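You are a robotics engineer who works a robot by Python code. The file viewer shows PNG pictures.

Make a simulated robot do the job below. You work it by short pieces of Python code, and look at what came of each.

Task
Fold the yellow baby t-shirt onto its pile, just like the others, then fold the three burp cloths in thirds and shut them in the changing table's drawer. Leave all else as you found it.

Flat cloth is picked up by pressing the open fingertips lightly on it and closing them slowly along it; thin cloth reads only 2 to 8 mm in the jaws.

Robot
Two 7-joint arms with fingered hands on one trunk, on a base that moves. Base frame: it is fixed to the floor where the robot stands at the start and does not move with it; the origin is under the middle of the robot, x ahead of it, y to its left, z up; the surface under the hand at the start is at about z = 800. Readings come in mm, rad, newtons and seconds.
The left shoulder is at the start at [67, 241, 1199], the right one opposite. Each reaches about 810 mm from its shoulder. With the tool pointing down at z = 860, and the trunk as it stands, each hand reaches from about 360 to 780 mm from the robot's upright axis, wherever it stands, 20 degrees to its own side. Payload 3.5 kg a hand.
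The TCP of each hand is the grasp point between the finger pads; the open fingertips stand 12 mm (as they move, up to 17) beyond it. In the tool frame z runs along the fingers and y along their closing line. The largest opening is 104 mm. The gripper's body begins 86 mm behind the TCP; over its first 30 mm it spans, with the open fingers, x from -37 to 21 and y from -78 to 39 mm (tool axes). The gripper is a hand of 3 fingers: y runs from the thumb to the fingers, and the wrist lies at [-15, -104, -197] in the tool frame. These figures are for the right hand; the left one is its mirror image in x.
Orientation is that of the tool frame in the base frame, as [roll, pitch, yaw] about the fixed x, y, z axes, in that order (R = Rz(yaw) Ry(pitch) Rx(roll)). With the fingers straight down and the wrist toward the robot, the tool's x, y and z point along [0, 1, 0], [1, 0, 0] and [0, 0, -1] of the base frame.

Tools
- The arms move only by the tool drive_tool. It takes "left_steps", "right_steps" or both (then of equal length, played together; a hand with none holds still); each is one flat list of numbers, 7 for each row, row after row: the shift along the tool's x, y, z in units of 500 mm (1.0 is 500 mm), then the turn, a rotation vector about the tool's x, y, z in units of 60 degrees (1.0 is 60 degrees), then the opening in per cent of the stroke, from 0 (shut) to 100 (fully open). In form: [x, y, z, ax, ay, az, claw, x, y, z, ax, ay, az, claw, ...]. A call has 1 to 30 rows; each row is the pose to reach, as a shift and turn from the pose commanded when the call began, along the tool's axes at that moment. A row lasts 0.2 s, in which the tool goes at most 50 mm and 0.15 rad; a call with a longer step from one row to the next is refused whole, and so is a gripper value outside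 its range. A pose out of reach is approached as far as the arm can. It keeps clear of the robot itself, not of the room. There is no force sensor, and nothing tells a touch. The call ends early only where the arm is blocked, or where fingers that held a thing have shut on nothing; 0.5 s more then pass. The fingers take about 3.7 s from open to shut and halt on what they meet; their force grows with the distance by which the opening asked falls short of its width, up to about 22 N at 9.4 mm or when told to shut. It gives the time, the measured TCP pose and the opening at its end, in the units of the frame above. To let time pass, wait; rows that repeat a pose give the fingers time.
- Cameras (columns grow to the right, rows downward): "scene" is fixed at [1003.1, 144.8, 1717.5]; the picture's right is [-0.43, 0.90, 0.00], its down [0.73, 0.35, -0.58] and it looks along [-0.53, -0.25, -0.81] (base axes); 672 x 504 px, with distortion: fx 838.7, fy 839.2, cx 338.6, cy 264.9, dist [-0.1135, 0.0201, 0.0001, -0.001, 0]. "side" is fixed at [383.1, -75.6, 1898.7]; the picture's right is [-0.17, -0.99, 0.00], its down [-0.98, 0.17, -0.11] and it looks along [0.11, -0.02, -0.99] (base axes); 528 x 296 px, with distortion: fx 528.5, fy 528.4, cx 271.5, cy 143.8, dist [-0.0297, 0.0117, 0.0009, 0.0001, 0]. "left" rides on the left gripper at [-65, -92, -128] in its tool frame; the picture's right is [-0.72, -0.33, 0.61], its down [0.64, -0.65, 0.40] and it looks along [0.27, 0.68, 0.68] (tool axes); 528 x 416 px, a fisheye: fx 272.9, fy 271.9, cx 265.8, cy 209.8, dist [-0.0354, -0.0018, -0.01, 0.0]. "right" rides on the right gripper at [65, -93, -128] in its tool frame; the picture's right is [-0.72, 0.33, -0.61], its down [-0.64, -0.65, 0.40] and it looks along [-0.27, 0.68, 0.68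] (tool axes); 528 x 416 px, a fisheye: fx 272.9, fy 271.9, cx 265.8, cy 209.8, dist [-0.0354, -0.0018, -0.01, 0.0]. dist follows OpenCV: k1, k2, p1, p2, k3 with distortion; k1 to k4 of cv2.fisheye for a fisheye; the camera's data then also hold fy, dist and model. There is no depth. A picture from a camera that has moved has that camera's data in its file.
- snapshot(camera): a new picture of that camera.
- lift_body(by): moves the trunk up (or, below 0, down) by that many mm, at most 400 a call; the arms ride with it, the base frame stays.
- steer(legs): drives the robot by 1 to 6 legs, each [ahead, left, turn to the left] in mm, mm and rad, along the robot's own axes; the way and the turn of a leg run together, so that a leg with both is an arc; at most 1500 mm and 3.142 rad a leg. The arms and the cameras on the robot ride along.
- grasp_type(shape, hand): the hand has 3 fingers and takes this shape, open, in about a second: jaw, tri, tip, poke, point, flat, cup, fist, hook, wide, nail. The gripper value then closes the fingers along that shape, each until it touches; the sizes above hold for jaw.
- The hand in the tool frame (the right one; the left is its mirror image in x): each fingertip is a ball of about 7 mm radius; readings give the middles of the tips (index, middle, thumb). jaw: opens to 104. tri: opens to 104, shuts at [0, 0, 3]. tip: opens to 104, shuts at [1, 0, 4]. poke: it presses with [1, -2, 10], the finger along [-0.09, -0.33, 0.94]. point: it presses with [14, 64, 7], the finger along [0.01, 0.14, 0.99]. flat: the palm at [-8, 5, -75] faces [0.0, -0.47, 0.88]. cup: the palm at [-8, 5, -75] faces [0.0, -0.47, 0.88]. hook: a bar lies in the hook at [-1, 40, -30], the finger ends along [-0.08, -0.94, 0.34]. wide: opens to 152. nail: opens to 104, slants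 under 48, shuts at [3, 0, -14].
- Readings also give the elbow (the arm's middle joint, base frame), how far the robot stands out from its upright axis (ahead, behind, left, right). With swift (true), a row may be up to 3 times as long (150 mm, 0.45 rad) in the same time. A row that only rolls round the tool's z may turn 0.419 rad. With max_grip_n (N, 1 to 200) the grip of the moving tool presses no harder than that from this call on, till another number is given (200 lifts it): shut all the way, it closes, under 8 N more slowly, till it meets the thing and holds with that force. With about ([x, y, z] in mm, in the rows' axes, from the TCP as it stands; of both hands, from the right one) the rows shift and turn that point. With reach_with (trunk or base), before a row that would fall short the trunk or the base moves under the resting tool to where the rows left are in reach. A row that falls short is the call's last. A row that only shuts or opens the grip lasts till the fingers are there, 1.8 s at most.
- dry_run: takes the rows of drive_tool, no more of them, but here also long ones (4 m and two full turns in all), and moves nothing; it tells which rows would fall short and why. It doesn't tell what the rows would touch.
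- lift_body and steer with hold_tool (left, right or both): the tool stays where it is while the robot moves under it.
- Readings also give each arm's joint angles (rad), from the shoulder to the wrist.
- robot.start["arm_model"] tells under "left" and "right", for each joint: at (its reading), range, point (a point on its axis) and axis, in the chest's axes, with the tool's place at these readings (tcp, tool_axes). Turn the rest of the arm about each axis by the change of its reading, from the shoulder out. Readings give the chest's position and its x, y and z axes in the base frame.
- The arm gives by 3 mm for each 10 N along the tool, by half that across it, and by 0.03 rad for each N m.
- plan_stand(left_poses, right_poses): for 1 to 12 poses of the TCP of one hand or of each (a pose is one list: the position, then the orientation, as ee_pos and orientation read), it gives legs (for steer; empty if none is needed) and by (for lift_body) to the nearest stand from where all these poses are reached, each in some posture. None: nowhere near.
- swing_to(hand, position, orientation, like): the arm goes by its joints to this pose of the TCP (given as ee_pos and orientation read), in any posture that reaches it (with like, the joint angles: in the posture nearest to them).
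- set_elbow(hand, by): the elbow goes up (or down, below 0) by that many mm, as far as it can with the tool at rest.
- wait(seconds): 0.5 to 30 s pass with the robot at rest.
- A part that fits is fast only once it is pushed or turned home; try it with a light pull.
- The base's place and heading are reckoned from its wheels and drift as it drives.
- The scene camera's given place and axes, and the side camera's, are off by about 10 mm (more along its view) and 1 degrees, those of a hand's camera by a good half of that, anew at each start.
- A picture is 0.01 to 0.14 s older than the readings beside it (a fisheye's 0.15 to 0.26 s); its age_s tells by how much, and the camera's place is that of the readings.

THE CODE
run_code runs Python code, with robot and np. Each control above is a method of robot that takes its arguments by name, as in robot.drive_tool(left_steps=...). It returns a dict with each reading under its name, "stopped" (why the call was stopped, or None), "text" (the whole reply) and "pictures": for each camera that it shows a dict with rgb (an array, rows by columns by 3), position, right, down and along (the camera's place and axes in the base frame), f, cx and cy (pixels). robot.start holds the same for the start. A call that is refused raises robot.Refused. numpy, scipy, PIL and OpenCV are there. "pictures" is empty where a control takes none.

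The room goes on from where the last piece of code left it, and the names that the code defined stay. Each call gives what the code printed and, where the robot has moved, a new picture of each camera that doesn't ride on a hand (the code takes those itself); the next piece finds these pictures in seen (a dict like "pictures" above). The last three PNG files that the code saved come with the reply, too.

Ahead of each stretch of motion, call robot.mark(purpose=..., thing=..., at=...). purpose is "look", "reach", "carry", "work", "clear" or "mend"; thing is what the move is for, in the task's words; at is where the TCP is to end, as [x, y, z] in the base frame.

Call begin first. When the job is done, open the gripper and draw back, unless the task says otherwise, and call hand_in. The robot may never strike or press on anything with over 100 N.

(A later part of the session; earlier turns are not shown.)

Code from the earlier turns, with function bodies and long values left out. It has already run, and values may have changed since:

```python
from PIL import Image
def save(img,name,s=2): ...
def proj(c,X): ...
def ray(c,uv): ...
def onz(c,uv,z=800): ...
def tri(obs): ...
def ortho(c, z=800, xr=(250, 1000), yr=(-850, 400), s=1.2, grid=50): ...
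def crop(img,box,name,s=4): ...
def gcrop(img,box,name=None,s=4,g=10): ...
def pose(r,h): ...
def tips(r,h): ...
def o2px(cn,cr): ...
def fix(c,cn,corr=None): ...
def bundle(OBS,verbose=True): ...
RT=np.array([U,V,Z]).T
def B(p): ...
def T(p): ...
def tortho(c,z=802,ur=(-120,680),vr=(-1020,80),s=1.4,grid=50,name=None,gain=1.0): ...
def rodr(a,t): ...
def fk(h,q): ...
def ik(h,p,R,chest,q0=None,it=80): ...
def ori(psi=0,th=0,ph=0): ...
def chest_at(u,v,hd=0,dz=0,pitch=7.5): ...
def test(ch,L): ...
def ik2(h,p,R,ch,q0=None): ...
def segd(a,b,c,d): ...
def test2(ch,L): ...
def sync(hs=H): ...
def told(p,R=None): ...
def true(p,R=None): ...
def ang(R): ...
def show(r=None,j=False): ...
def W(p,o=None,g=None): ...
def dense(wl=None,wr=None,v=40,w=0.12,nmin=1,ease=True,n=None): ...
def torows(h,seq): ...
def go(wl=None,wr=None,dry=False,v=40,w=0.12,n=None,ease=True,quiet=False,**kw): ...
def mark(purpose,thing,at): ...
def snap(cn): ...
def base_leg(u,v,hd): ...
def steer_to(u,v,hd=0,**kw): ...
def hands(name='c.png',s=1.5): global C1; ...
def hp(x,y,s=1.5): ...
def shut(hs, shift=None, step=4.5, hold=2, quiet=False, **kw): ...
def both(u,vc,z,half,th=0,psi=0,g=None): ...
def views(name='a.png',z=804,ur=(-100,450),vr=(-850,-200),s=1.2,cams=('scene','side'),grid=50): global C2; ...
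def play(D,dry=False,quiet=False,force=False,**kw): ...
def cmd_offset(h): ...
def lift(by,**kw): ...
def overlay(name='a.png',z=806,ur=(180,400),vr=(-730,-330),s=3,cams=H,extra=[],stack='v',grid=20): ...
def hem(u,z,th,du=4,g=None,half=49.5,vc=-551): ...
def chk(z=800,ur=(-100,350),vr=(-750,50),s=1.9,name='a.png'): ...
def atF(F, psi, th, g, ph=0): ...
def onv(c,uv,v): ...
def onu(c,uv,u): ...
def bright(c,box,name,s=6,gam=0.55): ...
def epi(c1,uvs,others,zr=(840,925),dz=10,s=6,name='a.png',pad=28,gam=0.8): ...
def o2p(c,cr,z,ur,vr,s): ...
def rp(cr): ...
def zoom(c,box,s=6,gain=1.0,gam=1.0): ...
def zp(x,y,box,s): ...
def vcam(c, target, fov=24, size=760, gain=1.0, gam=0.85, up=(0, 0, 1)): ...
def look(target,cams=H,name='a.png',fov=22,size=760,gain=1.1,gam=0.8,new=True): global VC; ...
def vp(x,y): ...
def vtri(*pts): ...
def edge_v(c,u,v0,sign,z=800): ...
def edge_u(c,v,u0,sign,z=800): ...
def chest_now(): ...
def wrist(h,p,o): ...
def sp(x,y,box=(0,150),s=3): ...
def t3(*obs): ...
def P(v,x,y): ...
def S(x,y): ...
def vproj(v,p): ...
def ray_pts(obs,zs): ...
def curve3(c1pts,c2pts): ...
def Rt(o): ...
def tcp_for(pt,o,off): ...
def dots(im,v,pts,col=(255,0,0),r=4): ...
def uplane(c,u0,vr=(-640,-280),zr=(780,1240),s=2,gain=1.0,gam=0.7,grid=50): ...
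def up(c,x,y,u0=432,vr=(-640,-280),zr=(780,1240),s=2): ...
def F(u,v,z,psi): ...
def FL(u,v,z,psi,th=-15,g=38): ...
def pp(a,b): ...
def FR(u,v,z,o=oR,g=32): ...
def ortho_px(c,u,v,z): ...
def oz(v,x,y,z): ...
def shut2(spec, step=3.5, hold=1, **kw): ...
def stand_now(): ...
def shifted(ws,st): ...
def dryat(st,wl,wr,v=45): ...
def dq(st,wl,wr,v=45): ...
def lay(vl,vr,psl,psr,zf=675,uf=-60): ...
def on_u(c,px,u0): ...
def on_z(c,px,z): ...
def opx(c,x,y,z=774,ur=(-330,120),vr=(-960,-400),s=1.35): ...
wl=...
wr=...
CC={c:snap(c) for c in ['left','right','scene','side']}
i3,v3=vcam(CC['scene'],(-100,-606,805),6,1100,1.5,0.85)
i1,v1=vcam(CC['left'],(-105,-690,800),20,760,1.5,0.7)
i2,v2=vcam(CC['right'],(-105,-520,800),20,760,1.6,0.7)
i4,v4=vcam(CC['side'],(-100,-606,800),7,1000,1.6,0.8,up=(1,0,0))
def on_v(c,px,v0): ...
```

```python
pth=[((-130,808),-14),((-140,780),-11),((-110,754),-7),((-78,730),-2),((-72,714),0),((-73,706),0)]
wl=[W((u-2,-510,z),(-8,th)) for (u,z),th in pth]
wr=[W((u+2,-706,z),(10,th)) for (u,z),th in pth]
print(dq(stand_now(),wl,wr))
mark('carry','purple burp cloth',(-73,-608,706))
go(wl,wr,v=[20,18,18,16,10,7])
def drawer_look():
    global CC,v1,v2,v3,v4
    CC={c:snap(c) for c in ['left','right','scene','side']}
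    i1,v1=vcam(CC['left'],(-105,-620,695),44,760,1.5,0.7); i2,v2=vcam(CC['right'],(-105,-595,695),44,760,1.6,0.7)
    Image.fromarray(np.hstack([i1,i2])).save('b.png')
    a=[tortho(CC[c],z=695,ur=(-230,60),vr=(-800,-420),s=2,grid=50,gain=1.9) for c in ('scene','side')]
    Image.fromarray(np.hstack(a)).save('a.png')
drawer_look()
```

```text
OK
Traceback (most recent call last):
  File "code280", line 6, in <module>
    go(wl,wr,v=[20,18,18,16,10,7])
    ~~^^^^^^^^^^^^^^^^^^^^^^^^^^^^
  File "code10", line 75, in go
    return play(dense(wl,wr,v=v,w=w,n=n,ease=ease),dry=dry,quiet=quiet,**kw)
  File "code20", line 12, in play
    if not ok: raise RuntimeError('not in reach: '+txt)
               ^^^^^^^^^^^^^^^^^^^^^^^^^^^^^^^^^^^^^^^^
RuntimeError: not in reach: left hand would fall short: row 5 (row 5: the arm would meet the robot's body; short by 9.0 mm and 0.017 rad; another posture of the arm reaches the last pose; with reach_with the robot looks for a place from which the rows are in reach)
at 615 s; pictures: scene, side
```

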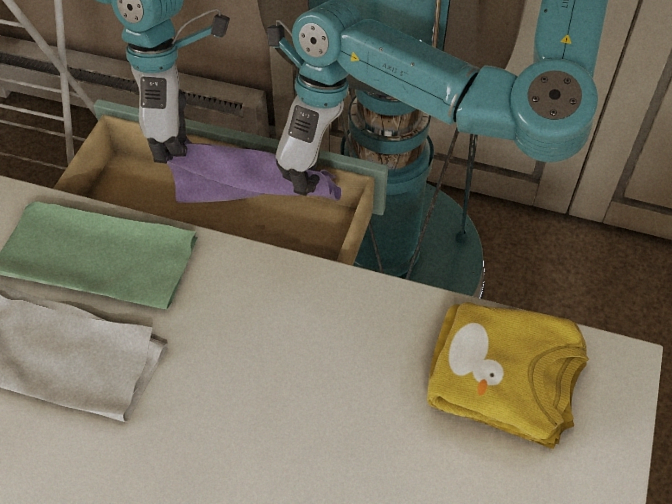

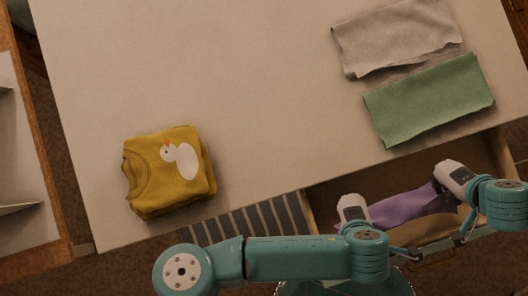

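```python
pth=[((-126,808),-19),((-135,780),-17),((-108,754),-10),((-78,730),-3),((-72,714),0),((-73,706),0)]
wl=[W((u-2,-510,z),(-8,th)) for (u,z),th in pth]
wr=[W((u+2,-706,z),(10,th)) for (u,z),th in pth]
def drawer_look(z=695):
    global CC,v1,v2,v3,v4
    CC={c:snap(c) for c in ['left','right','scene','side']}
    i1,v1=vcam(CC['left'],(-105,-620,z),44,760,1.5,0.7); i2,v2=vcam(CC['right'],(-105,-595,z),44,760,1.6,0.7)
    Image.fromarray(np.hstack([i1,i2])).save('b.png')
    a=[tortho(CC[c],z=z,ur=(-230,60),vr=(-800,-420),s=2,grid=50,gain=1.9) for c in ('scene','side')]
    Image.fromarray(np.hstack(a)).save('a.png')
mark('carry','purple burp cloth',(-73,-608,706))
go(wl,wr,v=[20,18,18,16,10,7])
drawer_look()
```

```text
t 618.3 stopped None base [-19.5, -226.4, 0.139] chest [30.7, -222.3, 1191.1]
  left [ -74.4 -510.3  708. ] [-8.   0.1 -0.3] open 4.6 err [ 0.6 -0.3  2. ] tipz [704.1 703.9 705.3] elb [-116. -225. 1005.]
  right [ -71.4 -705.6  706.3] [10.  -0.1 -0.2] open 5.8 err [-0.4  0.4  0.3] tipz [702.9 703.7 705.2] elb [-238. -960. 1060.]
at 618 s; pictures: scene, side, b.png, a.png
```

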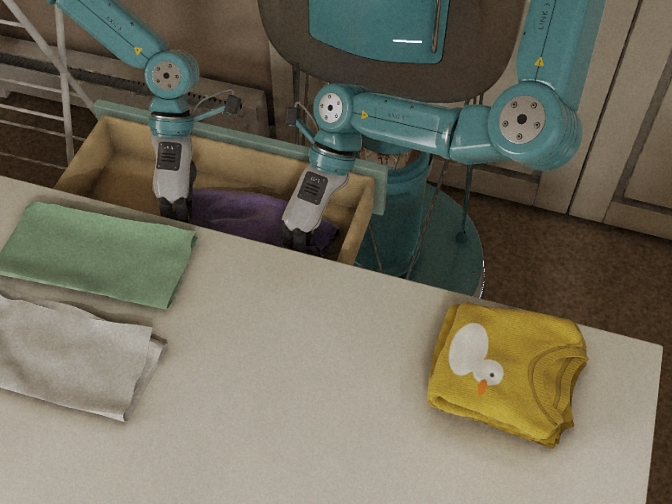

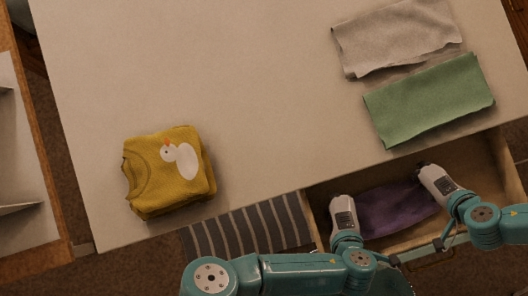

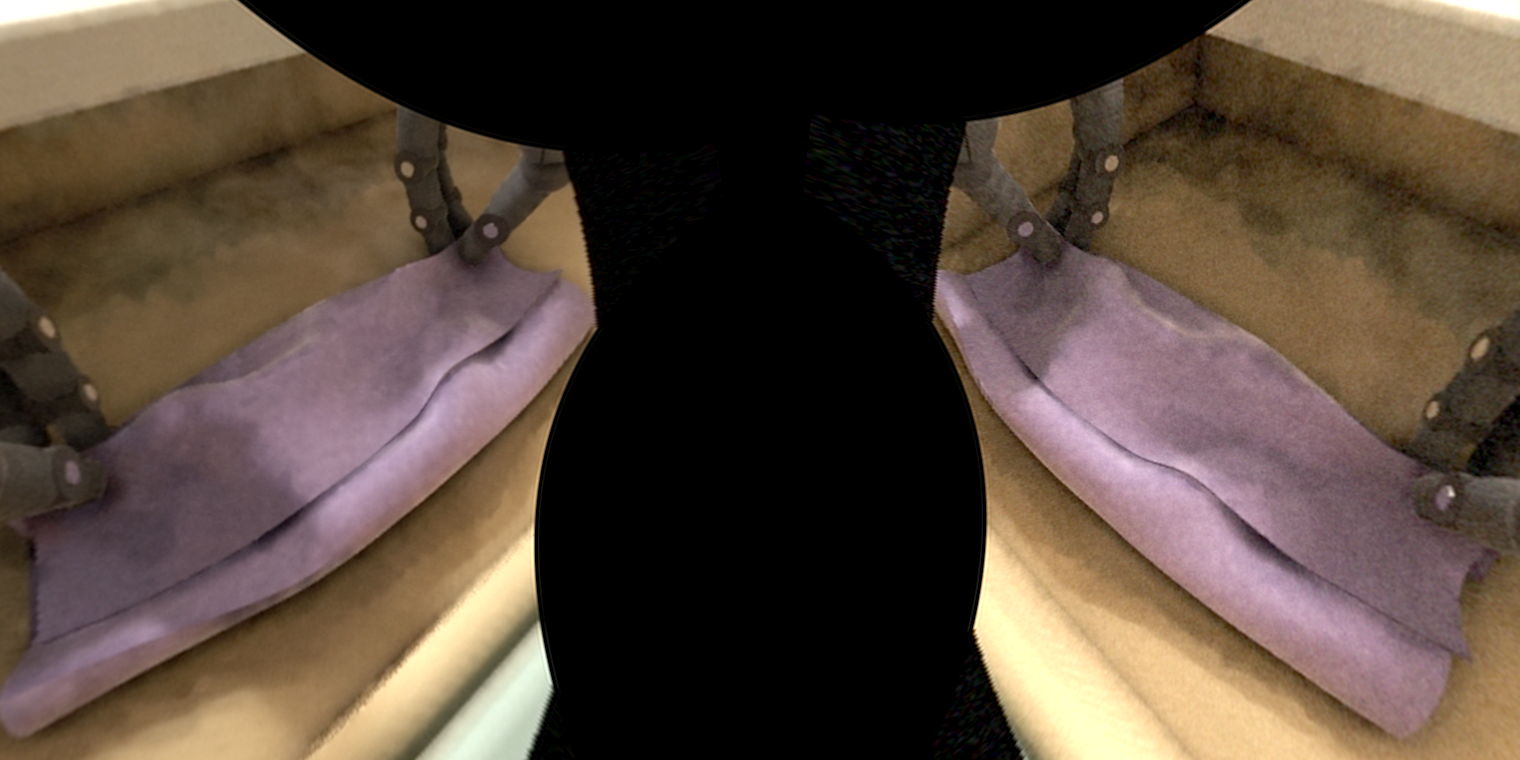

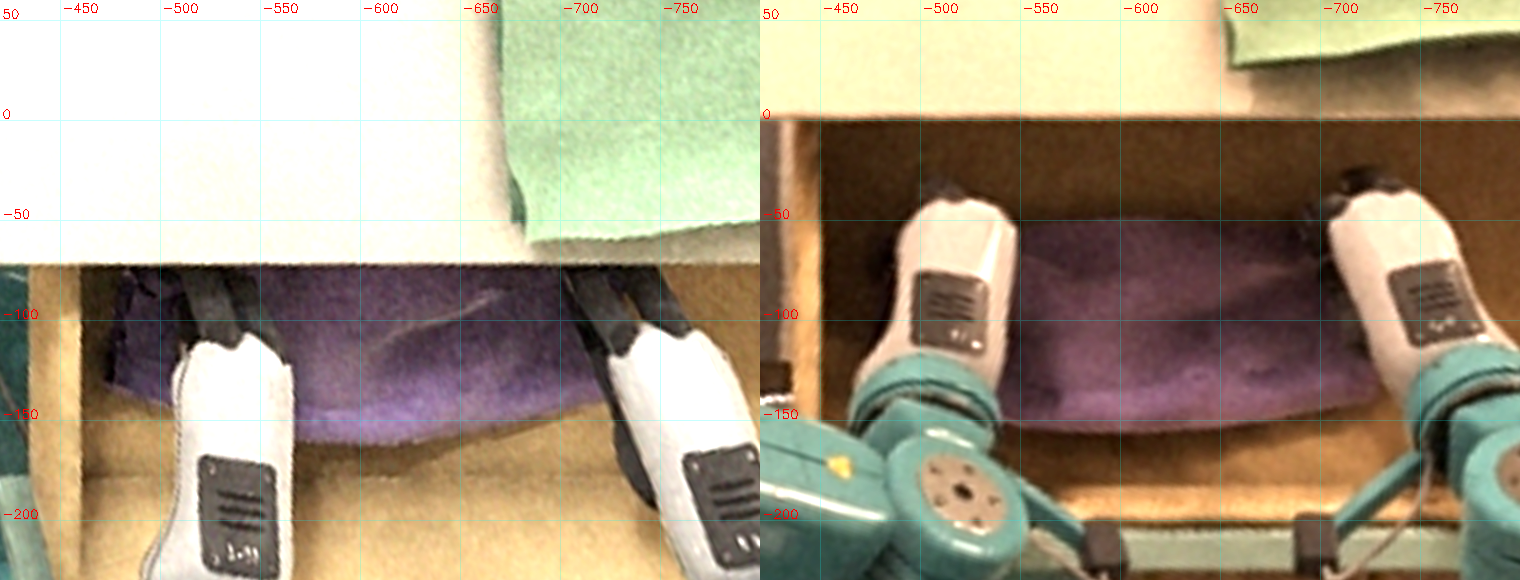

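```python
mark('mend','purple burp cloth',(-61,-608,735))
go([W((-70,-510,722),(-8,1)),W((-61,-510,735),(-8,3))],[W((-68,-706,722),(10,1)),W((-60,-706,735),(10,3))],v=9)
drawer_look(700)
look((-62,-510,712),cams=(CC['right'],),name='x.png',fov=20,gain=1.7,gam=0.7); a=np.array(Image.open('x.png')); VL=VC
look((-60,-706,712),cams=(CC['left'],),name='x.png',fov=20,gain=1.7,gam=0.7); b=np.array(Image.open('x.png')); VR=VC
Image.fromarray(np.hstack([a,b])).save('c.png'); Image.open('a.png').save('a.png'); Image.open('b.png').save('b.png')
```

```text
t 619.8 stopped None base [-19.5, -226.4, 0.139] chest [30.6, -222.3, 1192.0]
  left [ -60.8 -510.   734.9] [-8.   2.9 -0.2] open 4.6 err [ 0.2  0.  -0.1] tipz [731.5 731.2 731.8] elb [-109. -221. 1016.]
  right [ -60.2 -705.9  735.8] [10.  3.  0.] open 5.8 err [-0.2  0.1  0.8] tipz [732.9 733.7 734.4] elb [-240. -968. 1074.]
at 620 s; pictures: scene, side, c.png, a.png, b.png
```

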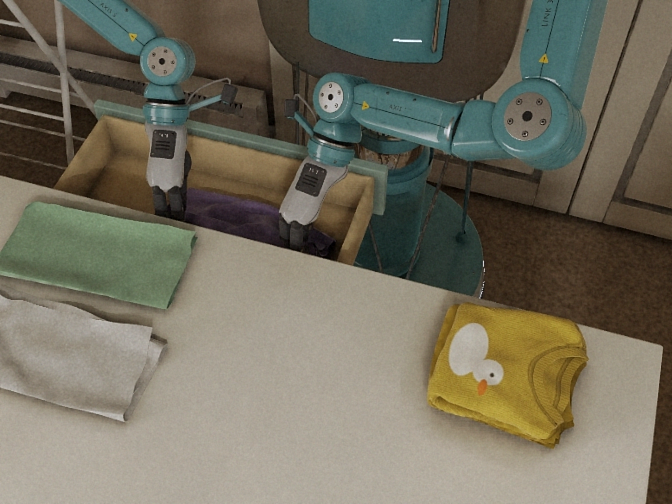

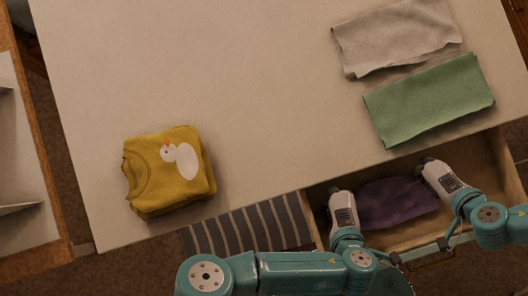

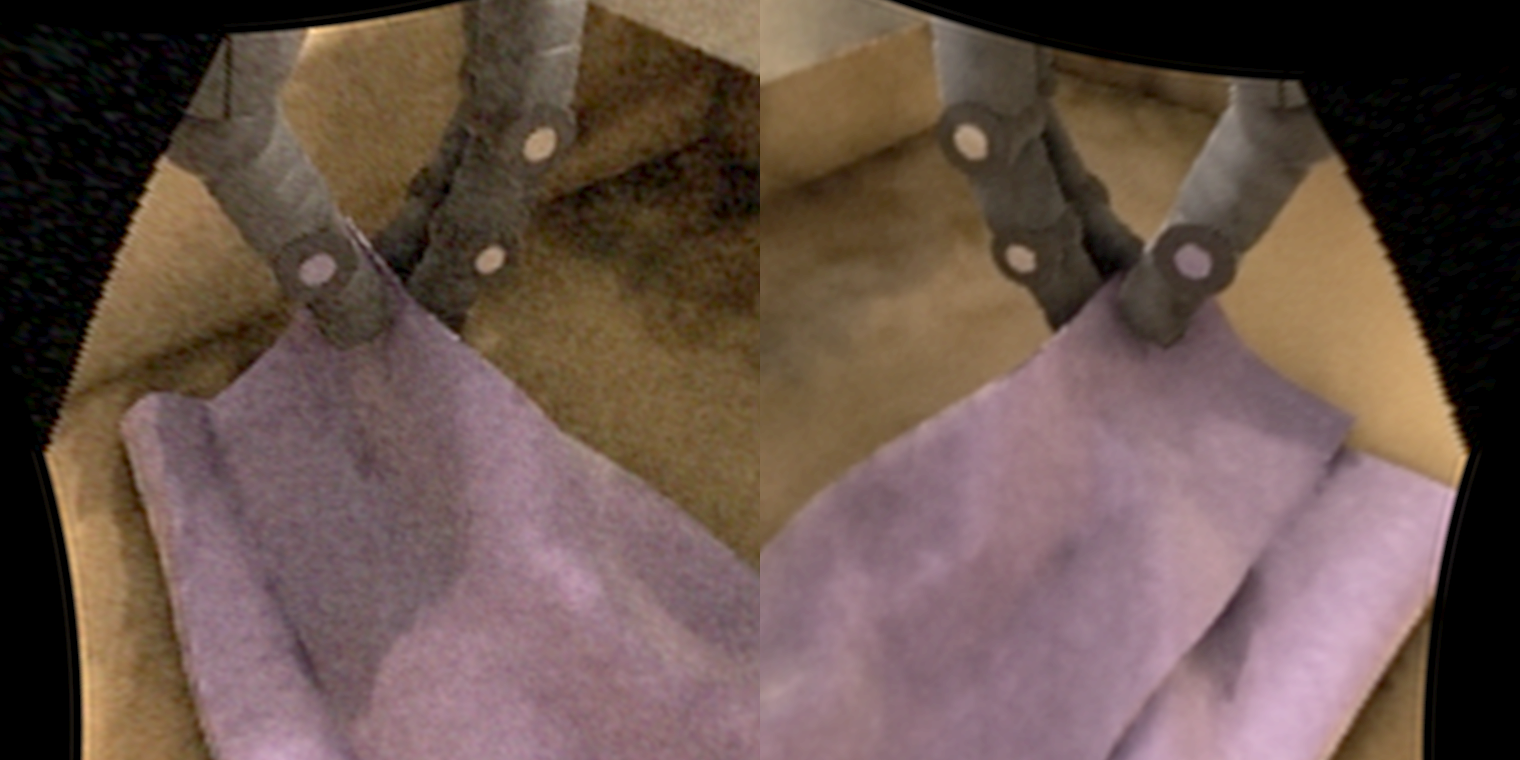

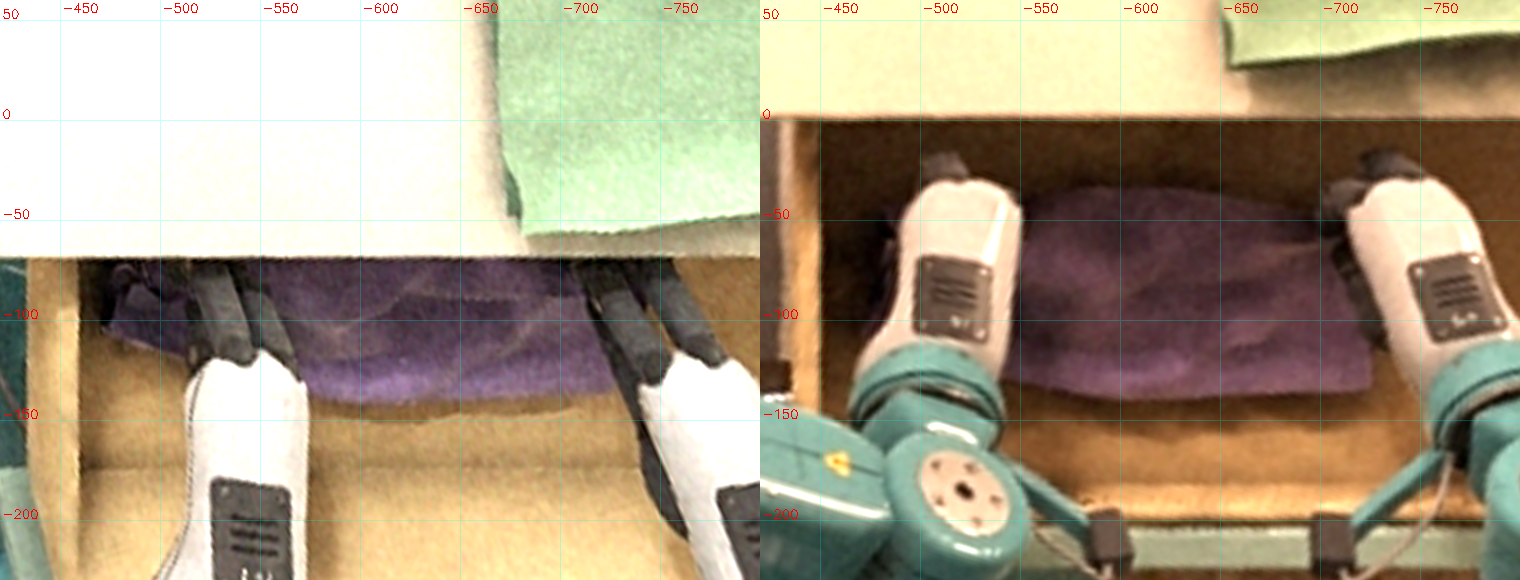

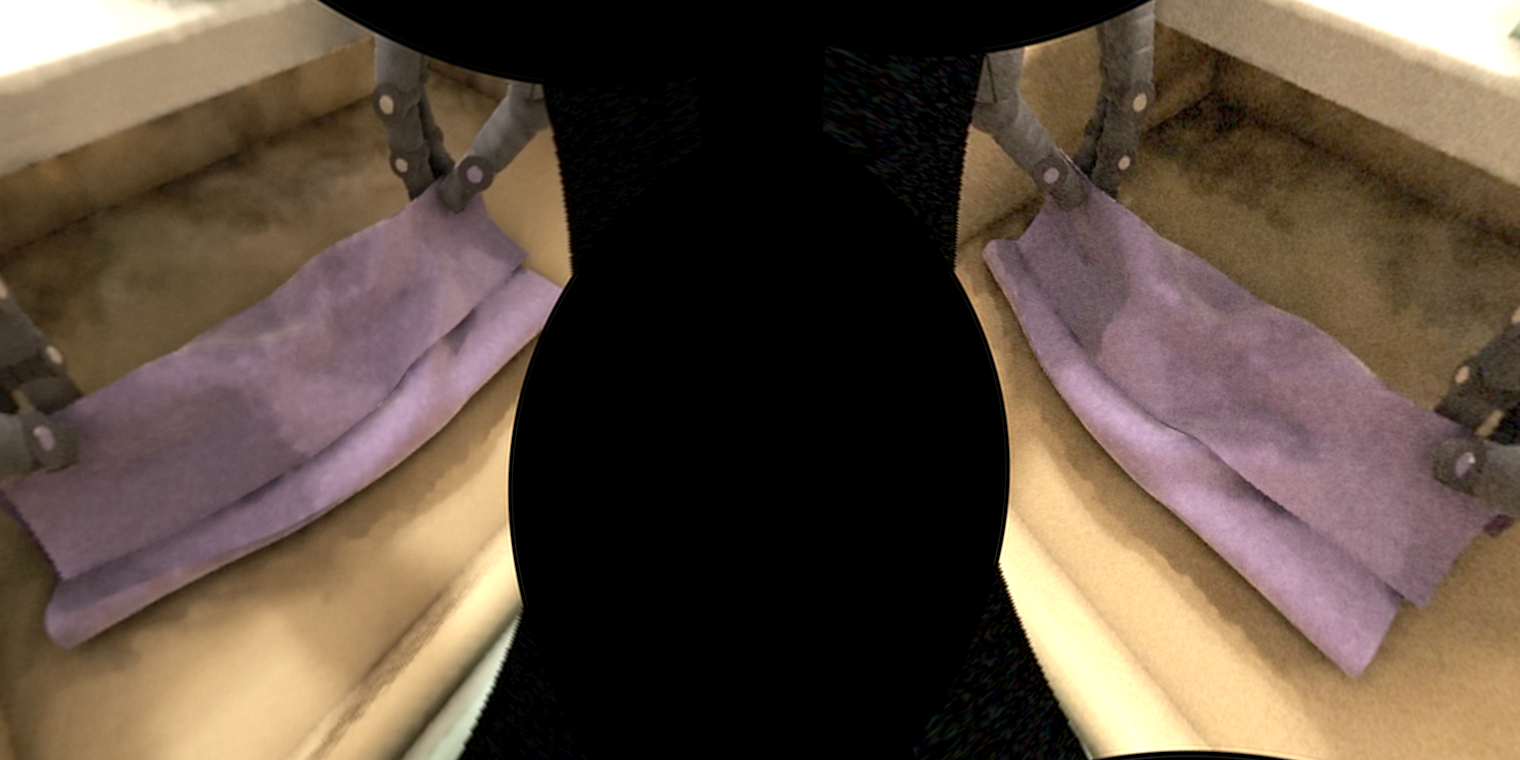

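```python
for th in (0,-2,-4,-6):
    wl=[W((-66,-510,722),(-8,2)),W((-80,-510,711),(-8,th/2)),W((-92,-510,705),(-8,th))]
    wr=[W((-65,-706,722),(10,2)),W((-79,-706,711),(10,0)),W((-91,-706,704),(10,0))]
    if go(wl,wr,dry=True,v=9): break
print(th)
mark('carry','purple burp cloth',(-91,-608,705))
go(wl,wr,v=9)
def drawer_close(uL,vL,uR,vR,z=705):
    drawer_look(z-8)
    look((uL,vL,z),cams=(CC['right'],),name='x.png',fov=20,gain=1.7,gam=0.7); a=np.array(Image.open('x.png'))
    look((uR,vR,z),cams=(CC['left'],),name='x.png',fov=20,gain=1.7,gam=0.7); b=np.array(Image.open('x.png'))
    Image.fromarray(np.hstack([a,b])).save('c.png'); Image.open('a.png').copy().save('a.png'); Image.open('b.png').copy().save('b.png')
drawer_close(-90,-510,-90,-706)
```

```text
7 rows: every row is in reach
0
t 621.7 stopped None base [-19.5, -226.4, 0.139] chest [30.5, -222.2, 1192.2]
  left [ -91.8 -509.6  704.9] [-8.   0.3  0. ] open 4.6 err [ 0.2  0.4 -0.1] tipz [701.1 700.8 702.2] elb [-122. -227.  998.]
  right [ -90.4 -705.7  705.8] [10.   0.3  0.1] open 5.8 err [0.6 0.3 1.8] tipz [702.5 703.2 704.8] elb [-246. -964. 1060.]
at 622 s; pictures: scene, side, c.png, a.png, b.png
```

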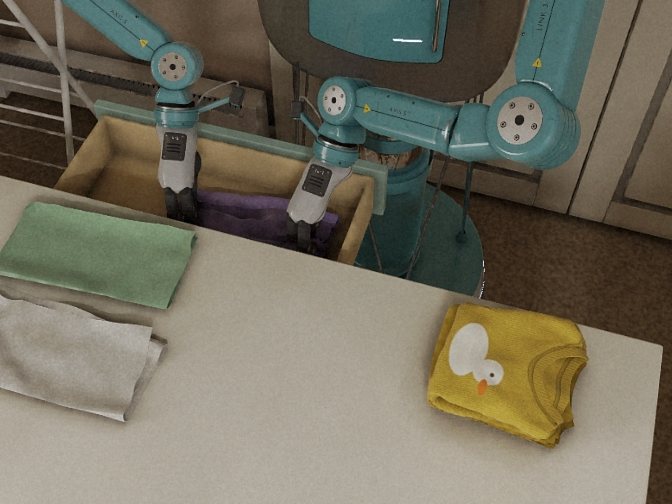

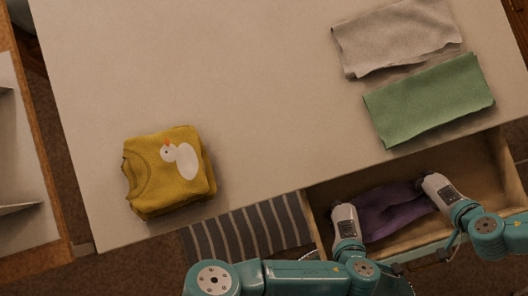

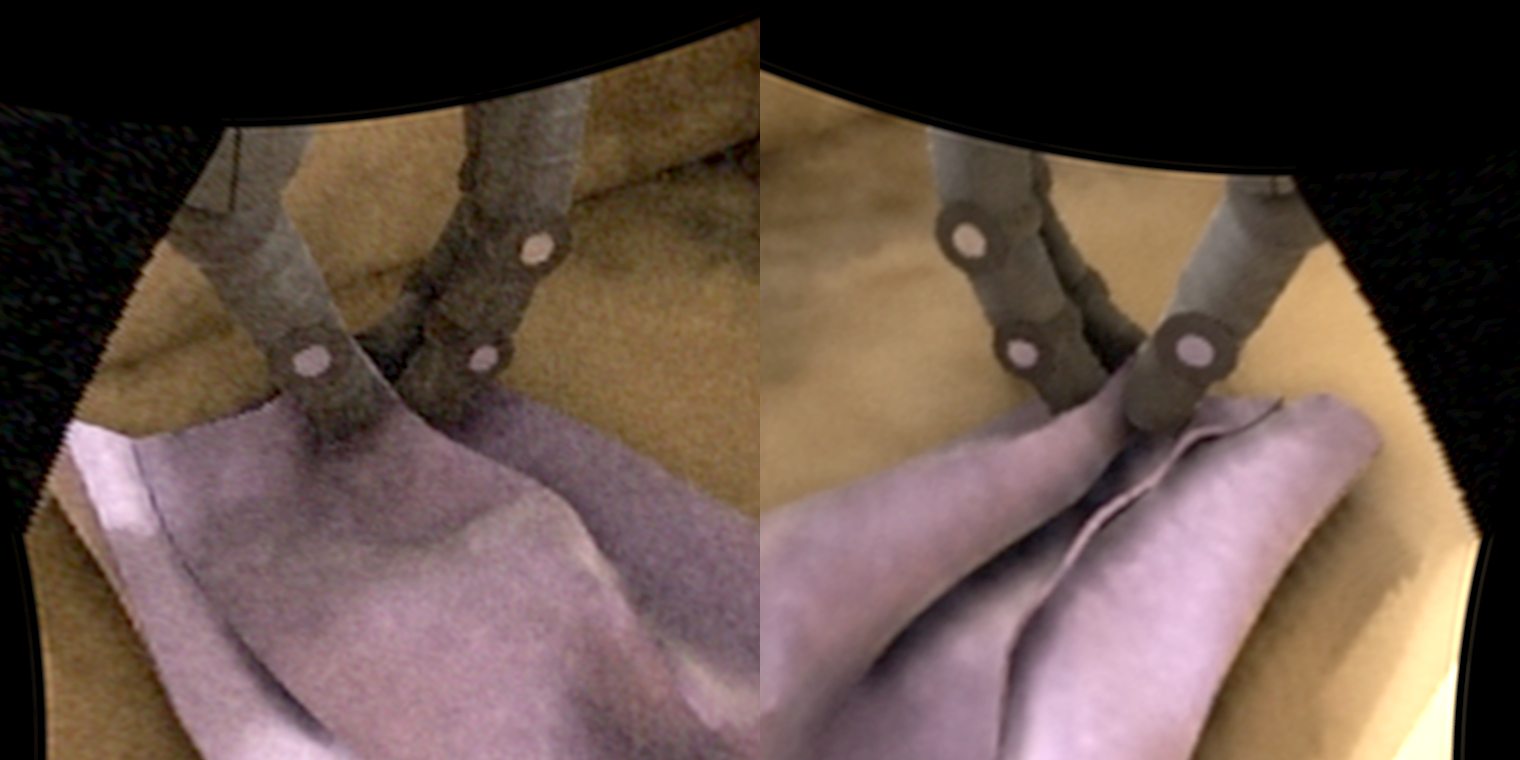

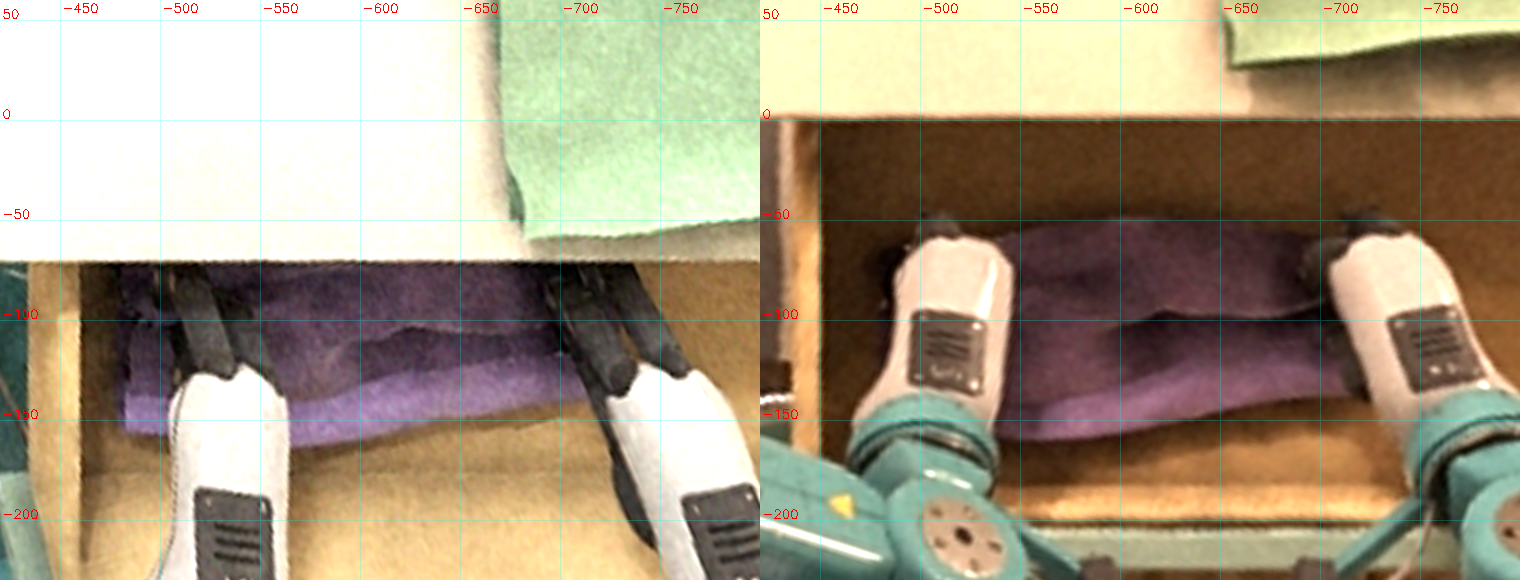

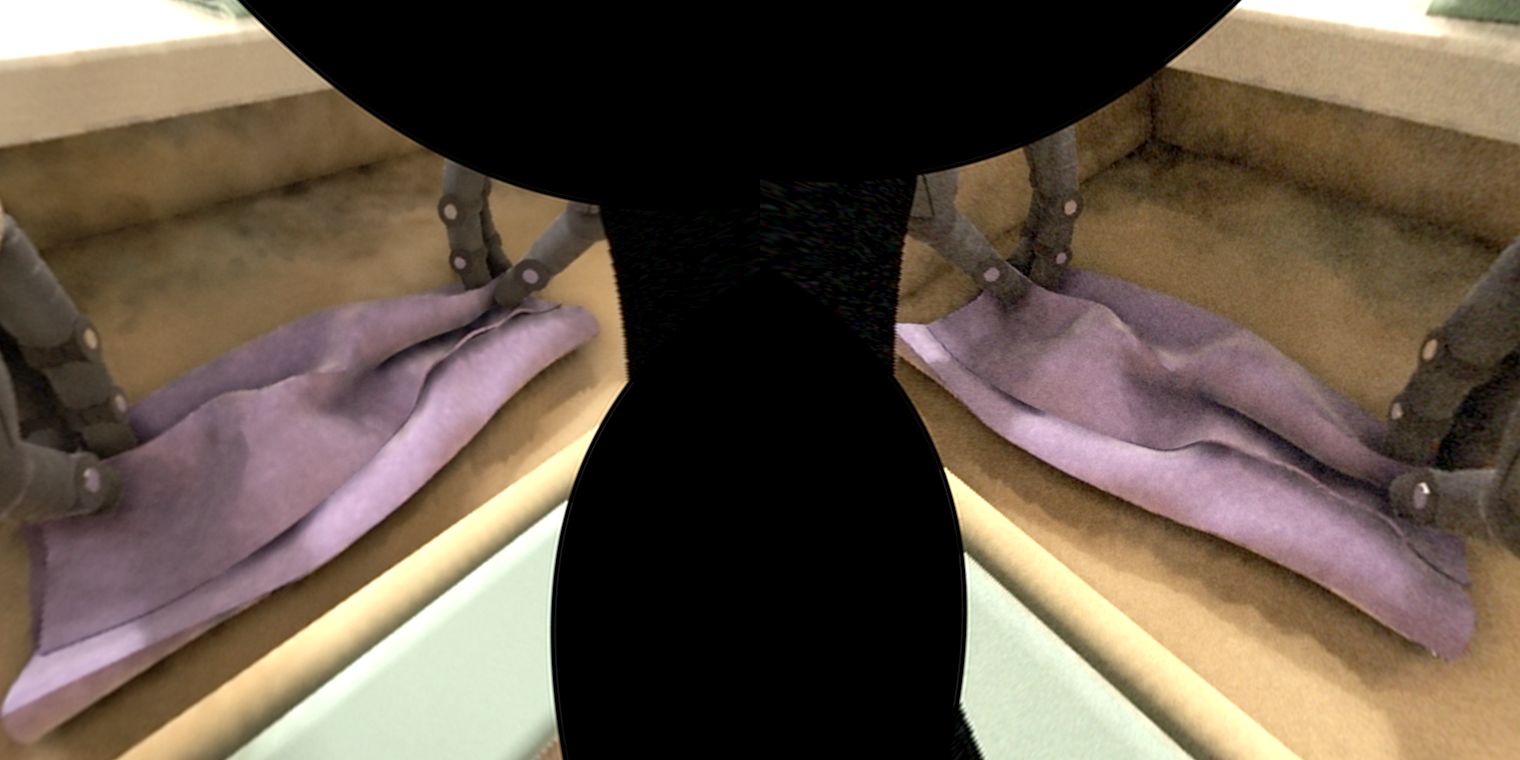

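```python
mark('carry','purple burp cloth',(-77,-608,702))
go([W((-88,-510,706),(-8,0.3)),W((-84,-509,706),(-8,0.3)),W((-83,-509,701),(-8,0.3))],[W((-83,-706,710),(10,0.3)),W((-71,-707,711),(10,0.3)),W((-71,-707,702.5),(10,0.3))],v=7)
mark('clear','purple burp cloth',(-77,-608,702))
go([W((-83,-509,701),(-8,0.3),14)],[W((-71,-707,702.5),(10,0.3),14)],n=1,ease=False,quiet=True)
go([W((-83,-509,701),(-8,0.3),40)],[W((-72,-707,701.5),(10,0.3),44)],n=8,ease=False)
drawer_close(-83,-510,-72,-706)
```

```text
t 623.2 stopped None base [-19.6, -226.4, 0.139] chest [30.1, -222.1, 1192.2]
  left [ -83.  -509.1  703.2] [-8.   0.3 -0.1] open 4.6 err [ 0.  -0.1  2.2] tipz [699.4 700.5 700.5] elb [-122. -225.  999.]
  right [ -71.1 -706.2  703.4] [10.   0.2  0.1] open 5.8 err [-0.1  0.8  0.9] tipz [700.  700.7 703.3] elb [-239. -960. 1059.]
t 627.9 stopped None base [-19.5, -226.4, 0.139] chest [30.6, -222.3, 1192.1]
  left [ -83.1 -508.7  701. ] [-8.   0.2 -0. ] open 38.2 err [-0.1  0.3  0. ] tipz [696.4 696.7 698.7] elb [-122. -226.  998.]
  right [ -72.  -707.4  701.6] [10.   0.2  0.1] open 41.9 err [ 0.  -0.4  0.1] tipz [698.2 697.2 698.2] elb [-240. -960. 1059.]
at 628 s; pictures: scene, side, c.png, a.png, b.png
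```

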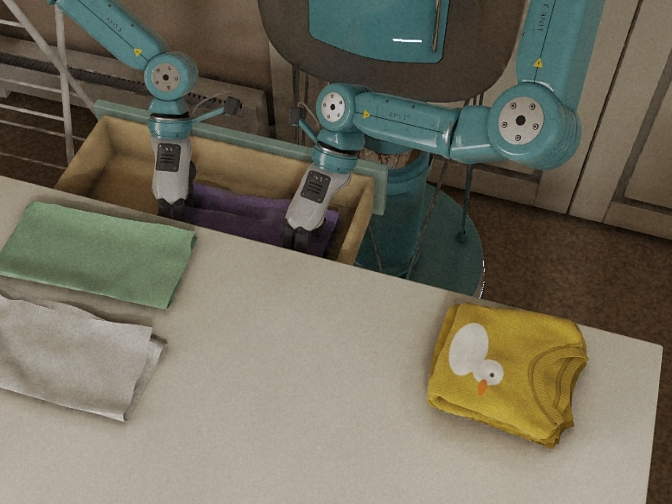

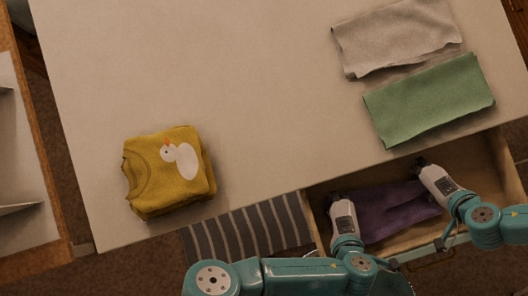

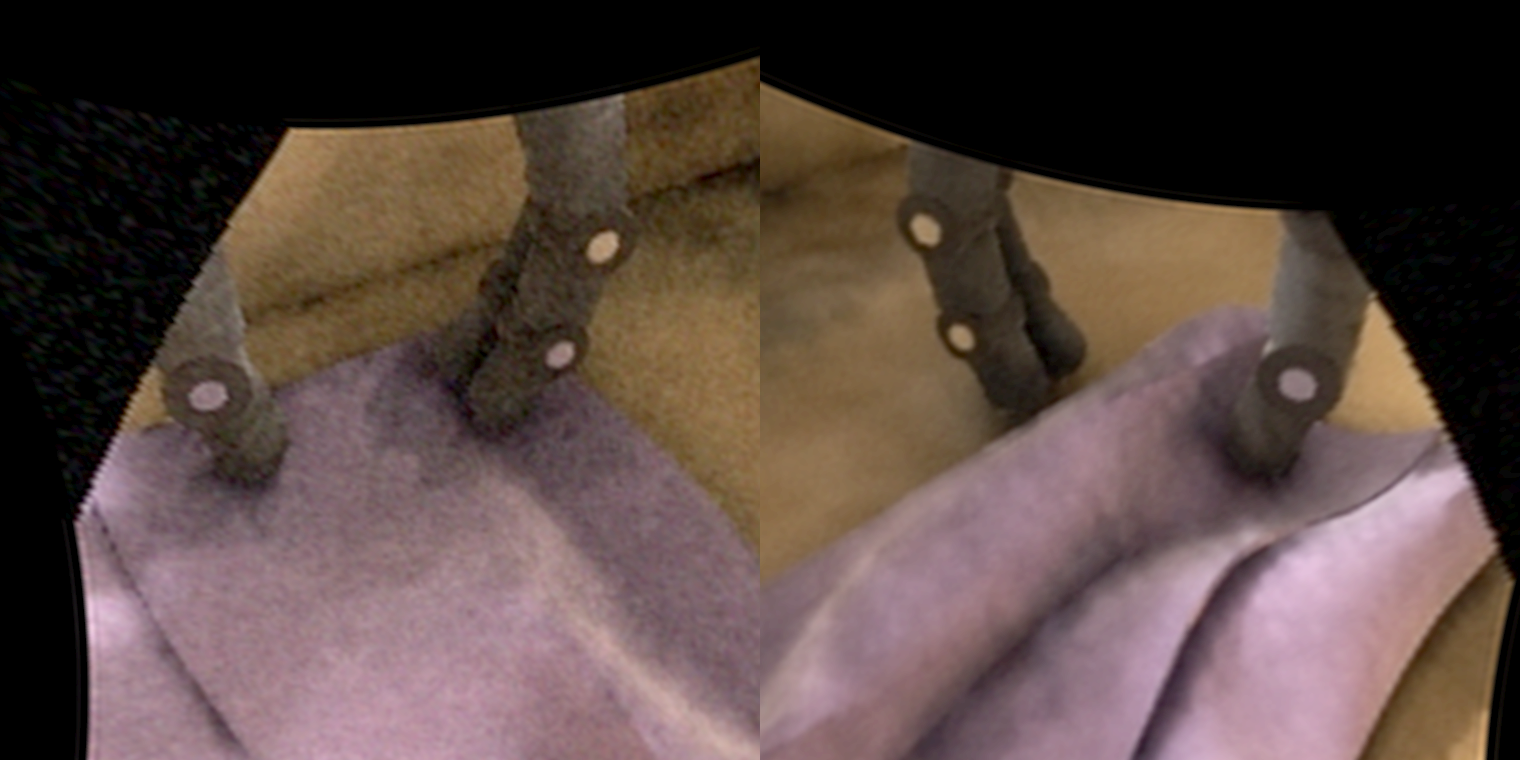

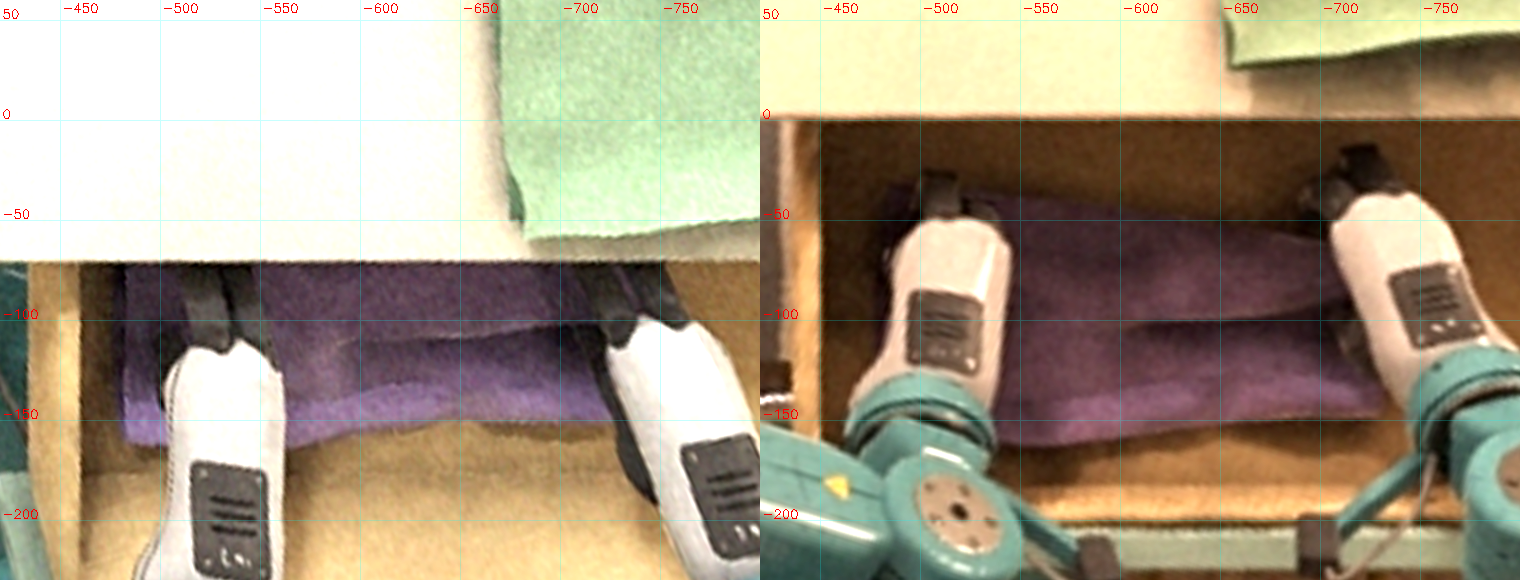

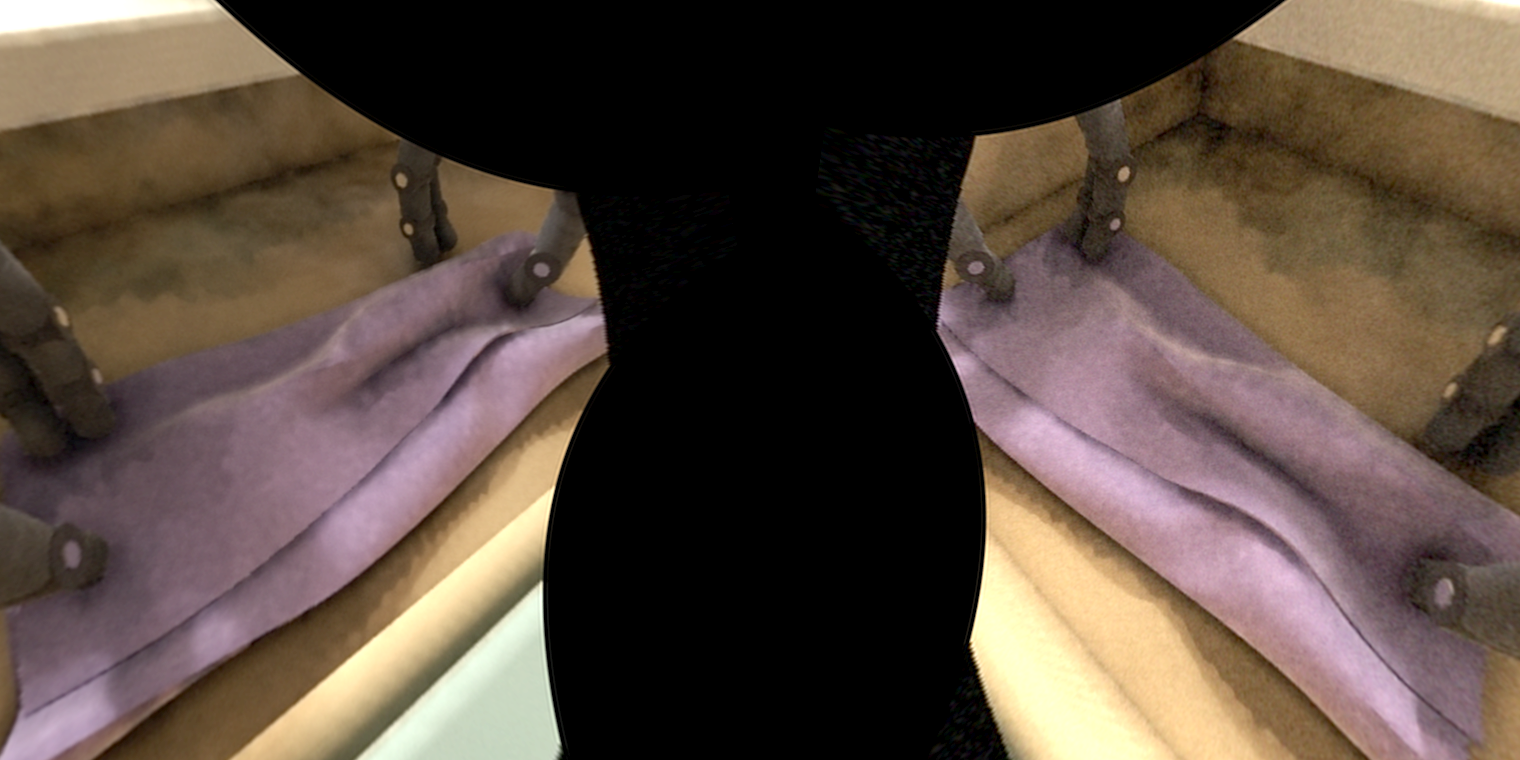

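```python
mark('mend','purple burp cloth',(-90,-706,699))
go(None,[W((-76,-707,718),(8,0.3),38),W((-88,-706,726),(6,0.3),30),W((-92,-705,712),(6,0),29),W((-92,-705,699),(6,0),29)],v=[9,9,8,6])
drawer_close(-83,-510,-85,-706)
```

```text
t 630.1 stopped None base [-19.5, -226.4, 0.139] chest [30.7, -222.1, 1191.1]
  left [ -83.1 -508.7  701.1] [-8.   0.2 -0.1] open 38.4 err [-0.1  0.3  0.1] tipz [696.5 696.8 698.8] elb [-119. -227. 1001.]
  right [ -91.9 -704.7  700.7] [ 5.7  0.1 -0.2] open 28.1 err [0.1 0.3 1.7] tipz [696.6 697.  697.6] elb [-243. -958. 1051.]
at 630 s; pictures: scene, side, c.png, a.png, b.png
```

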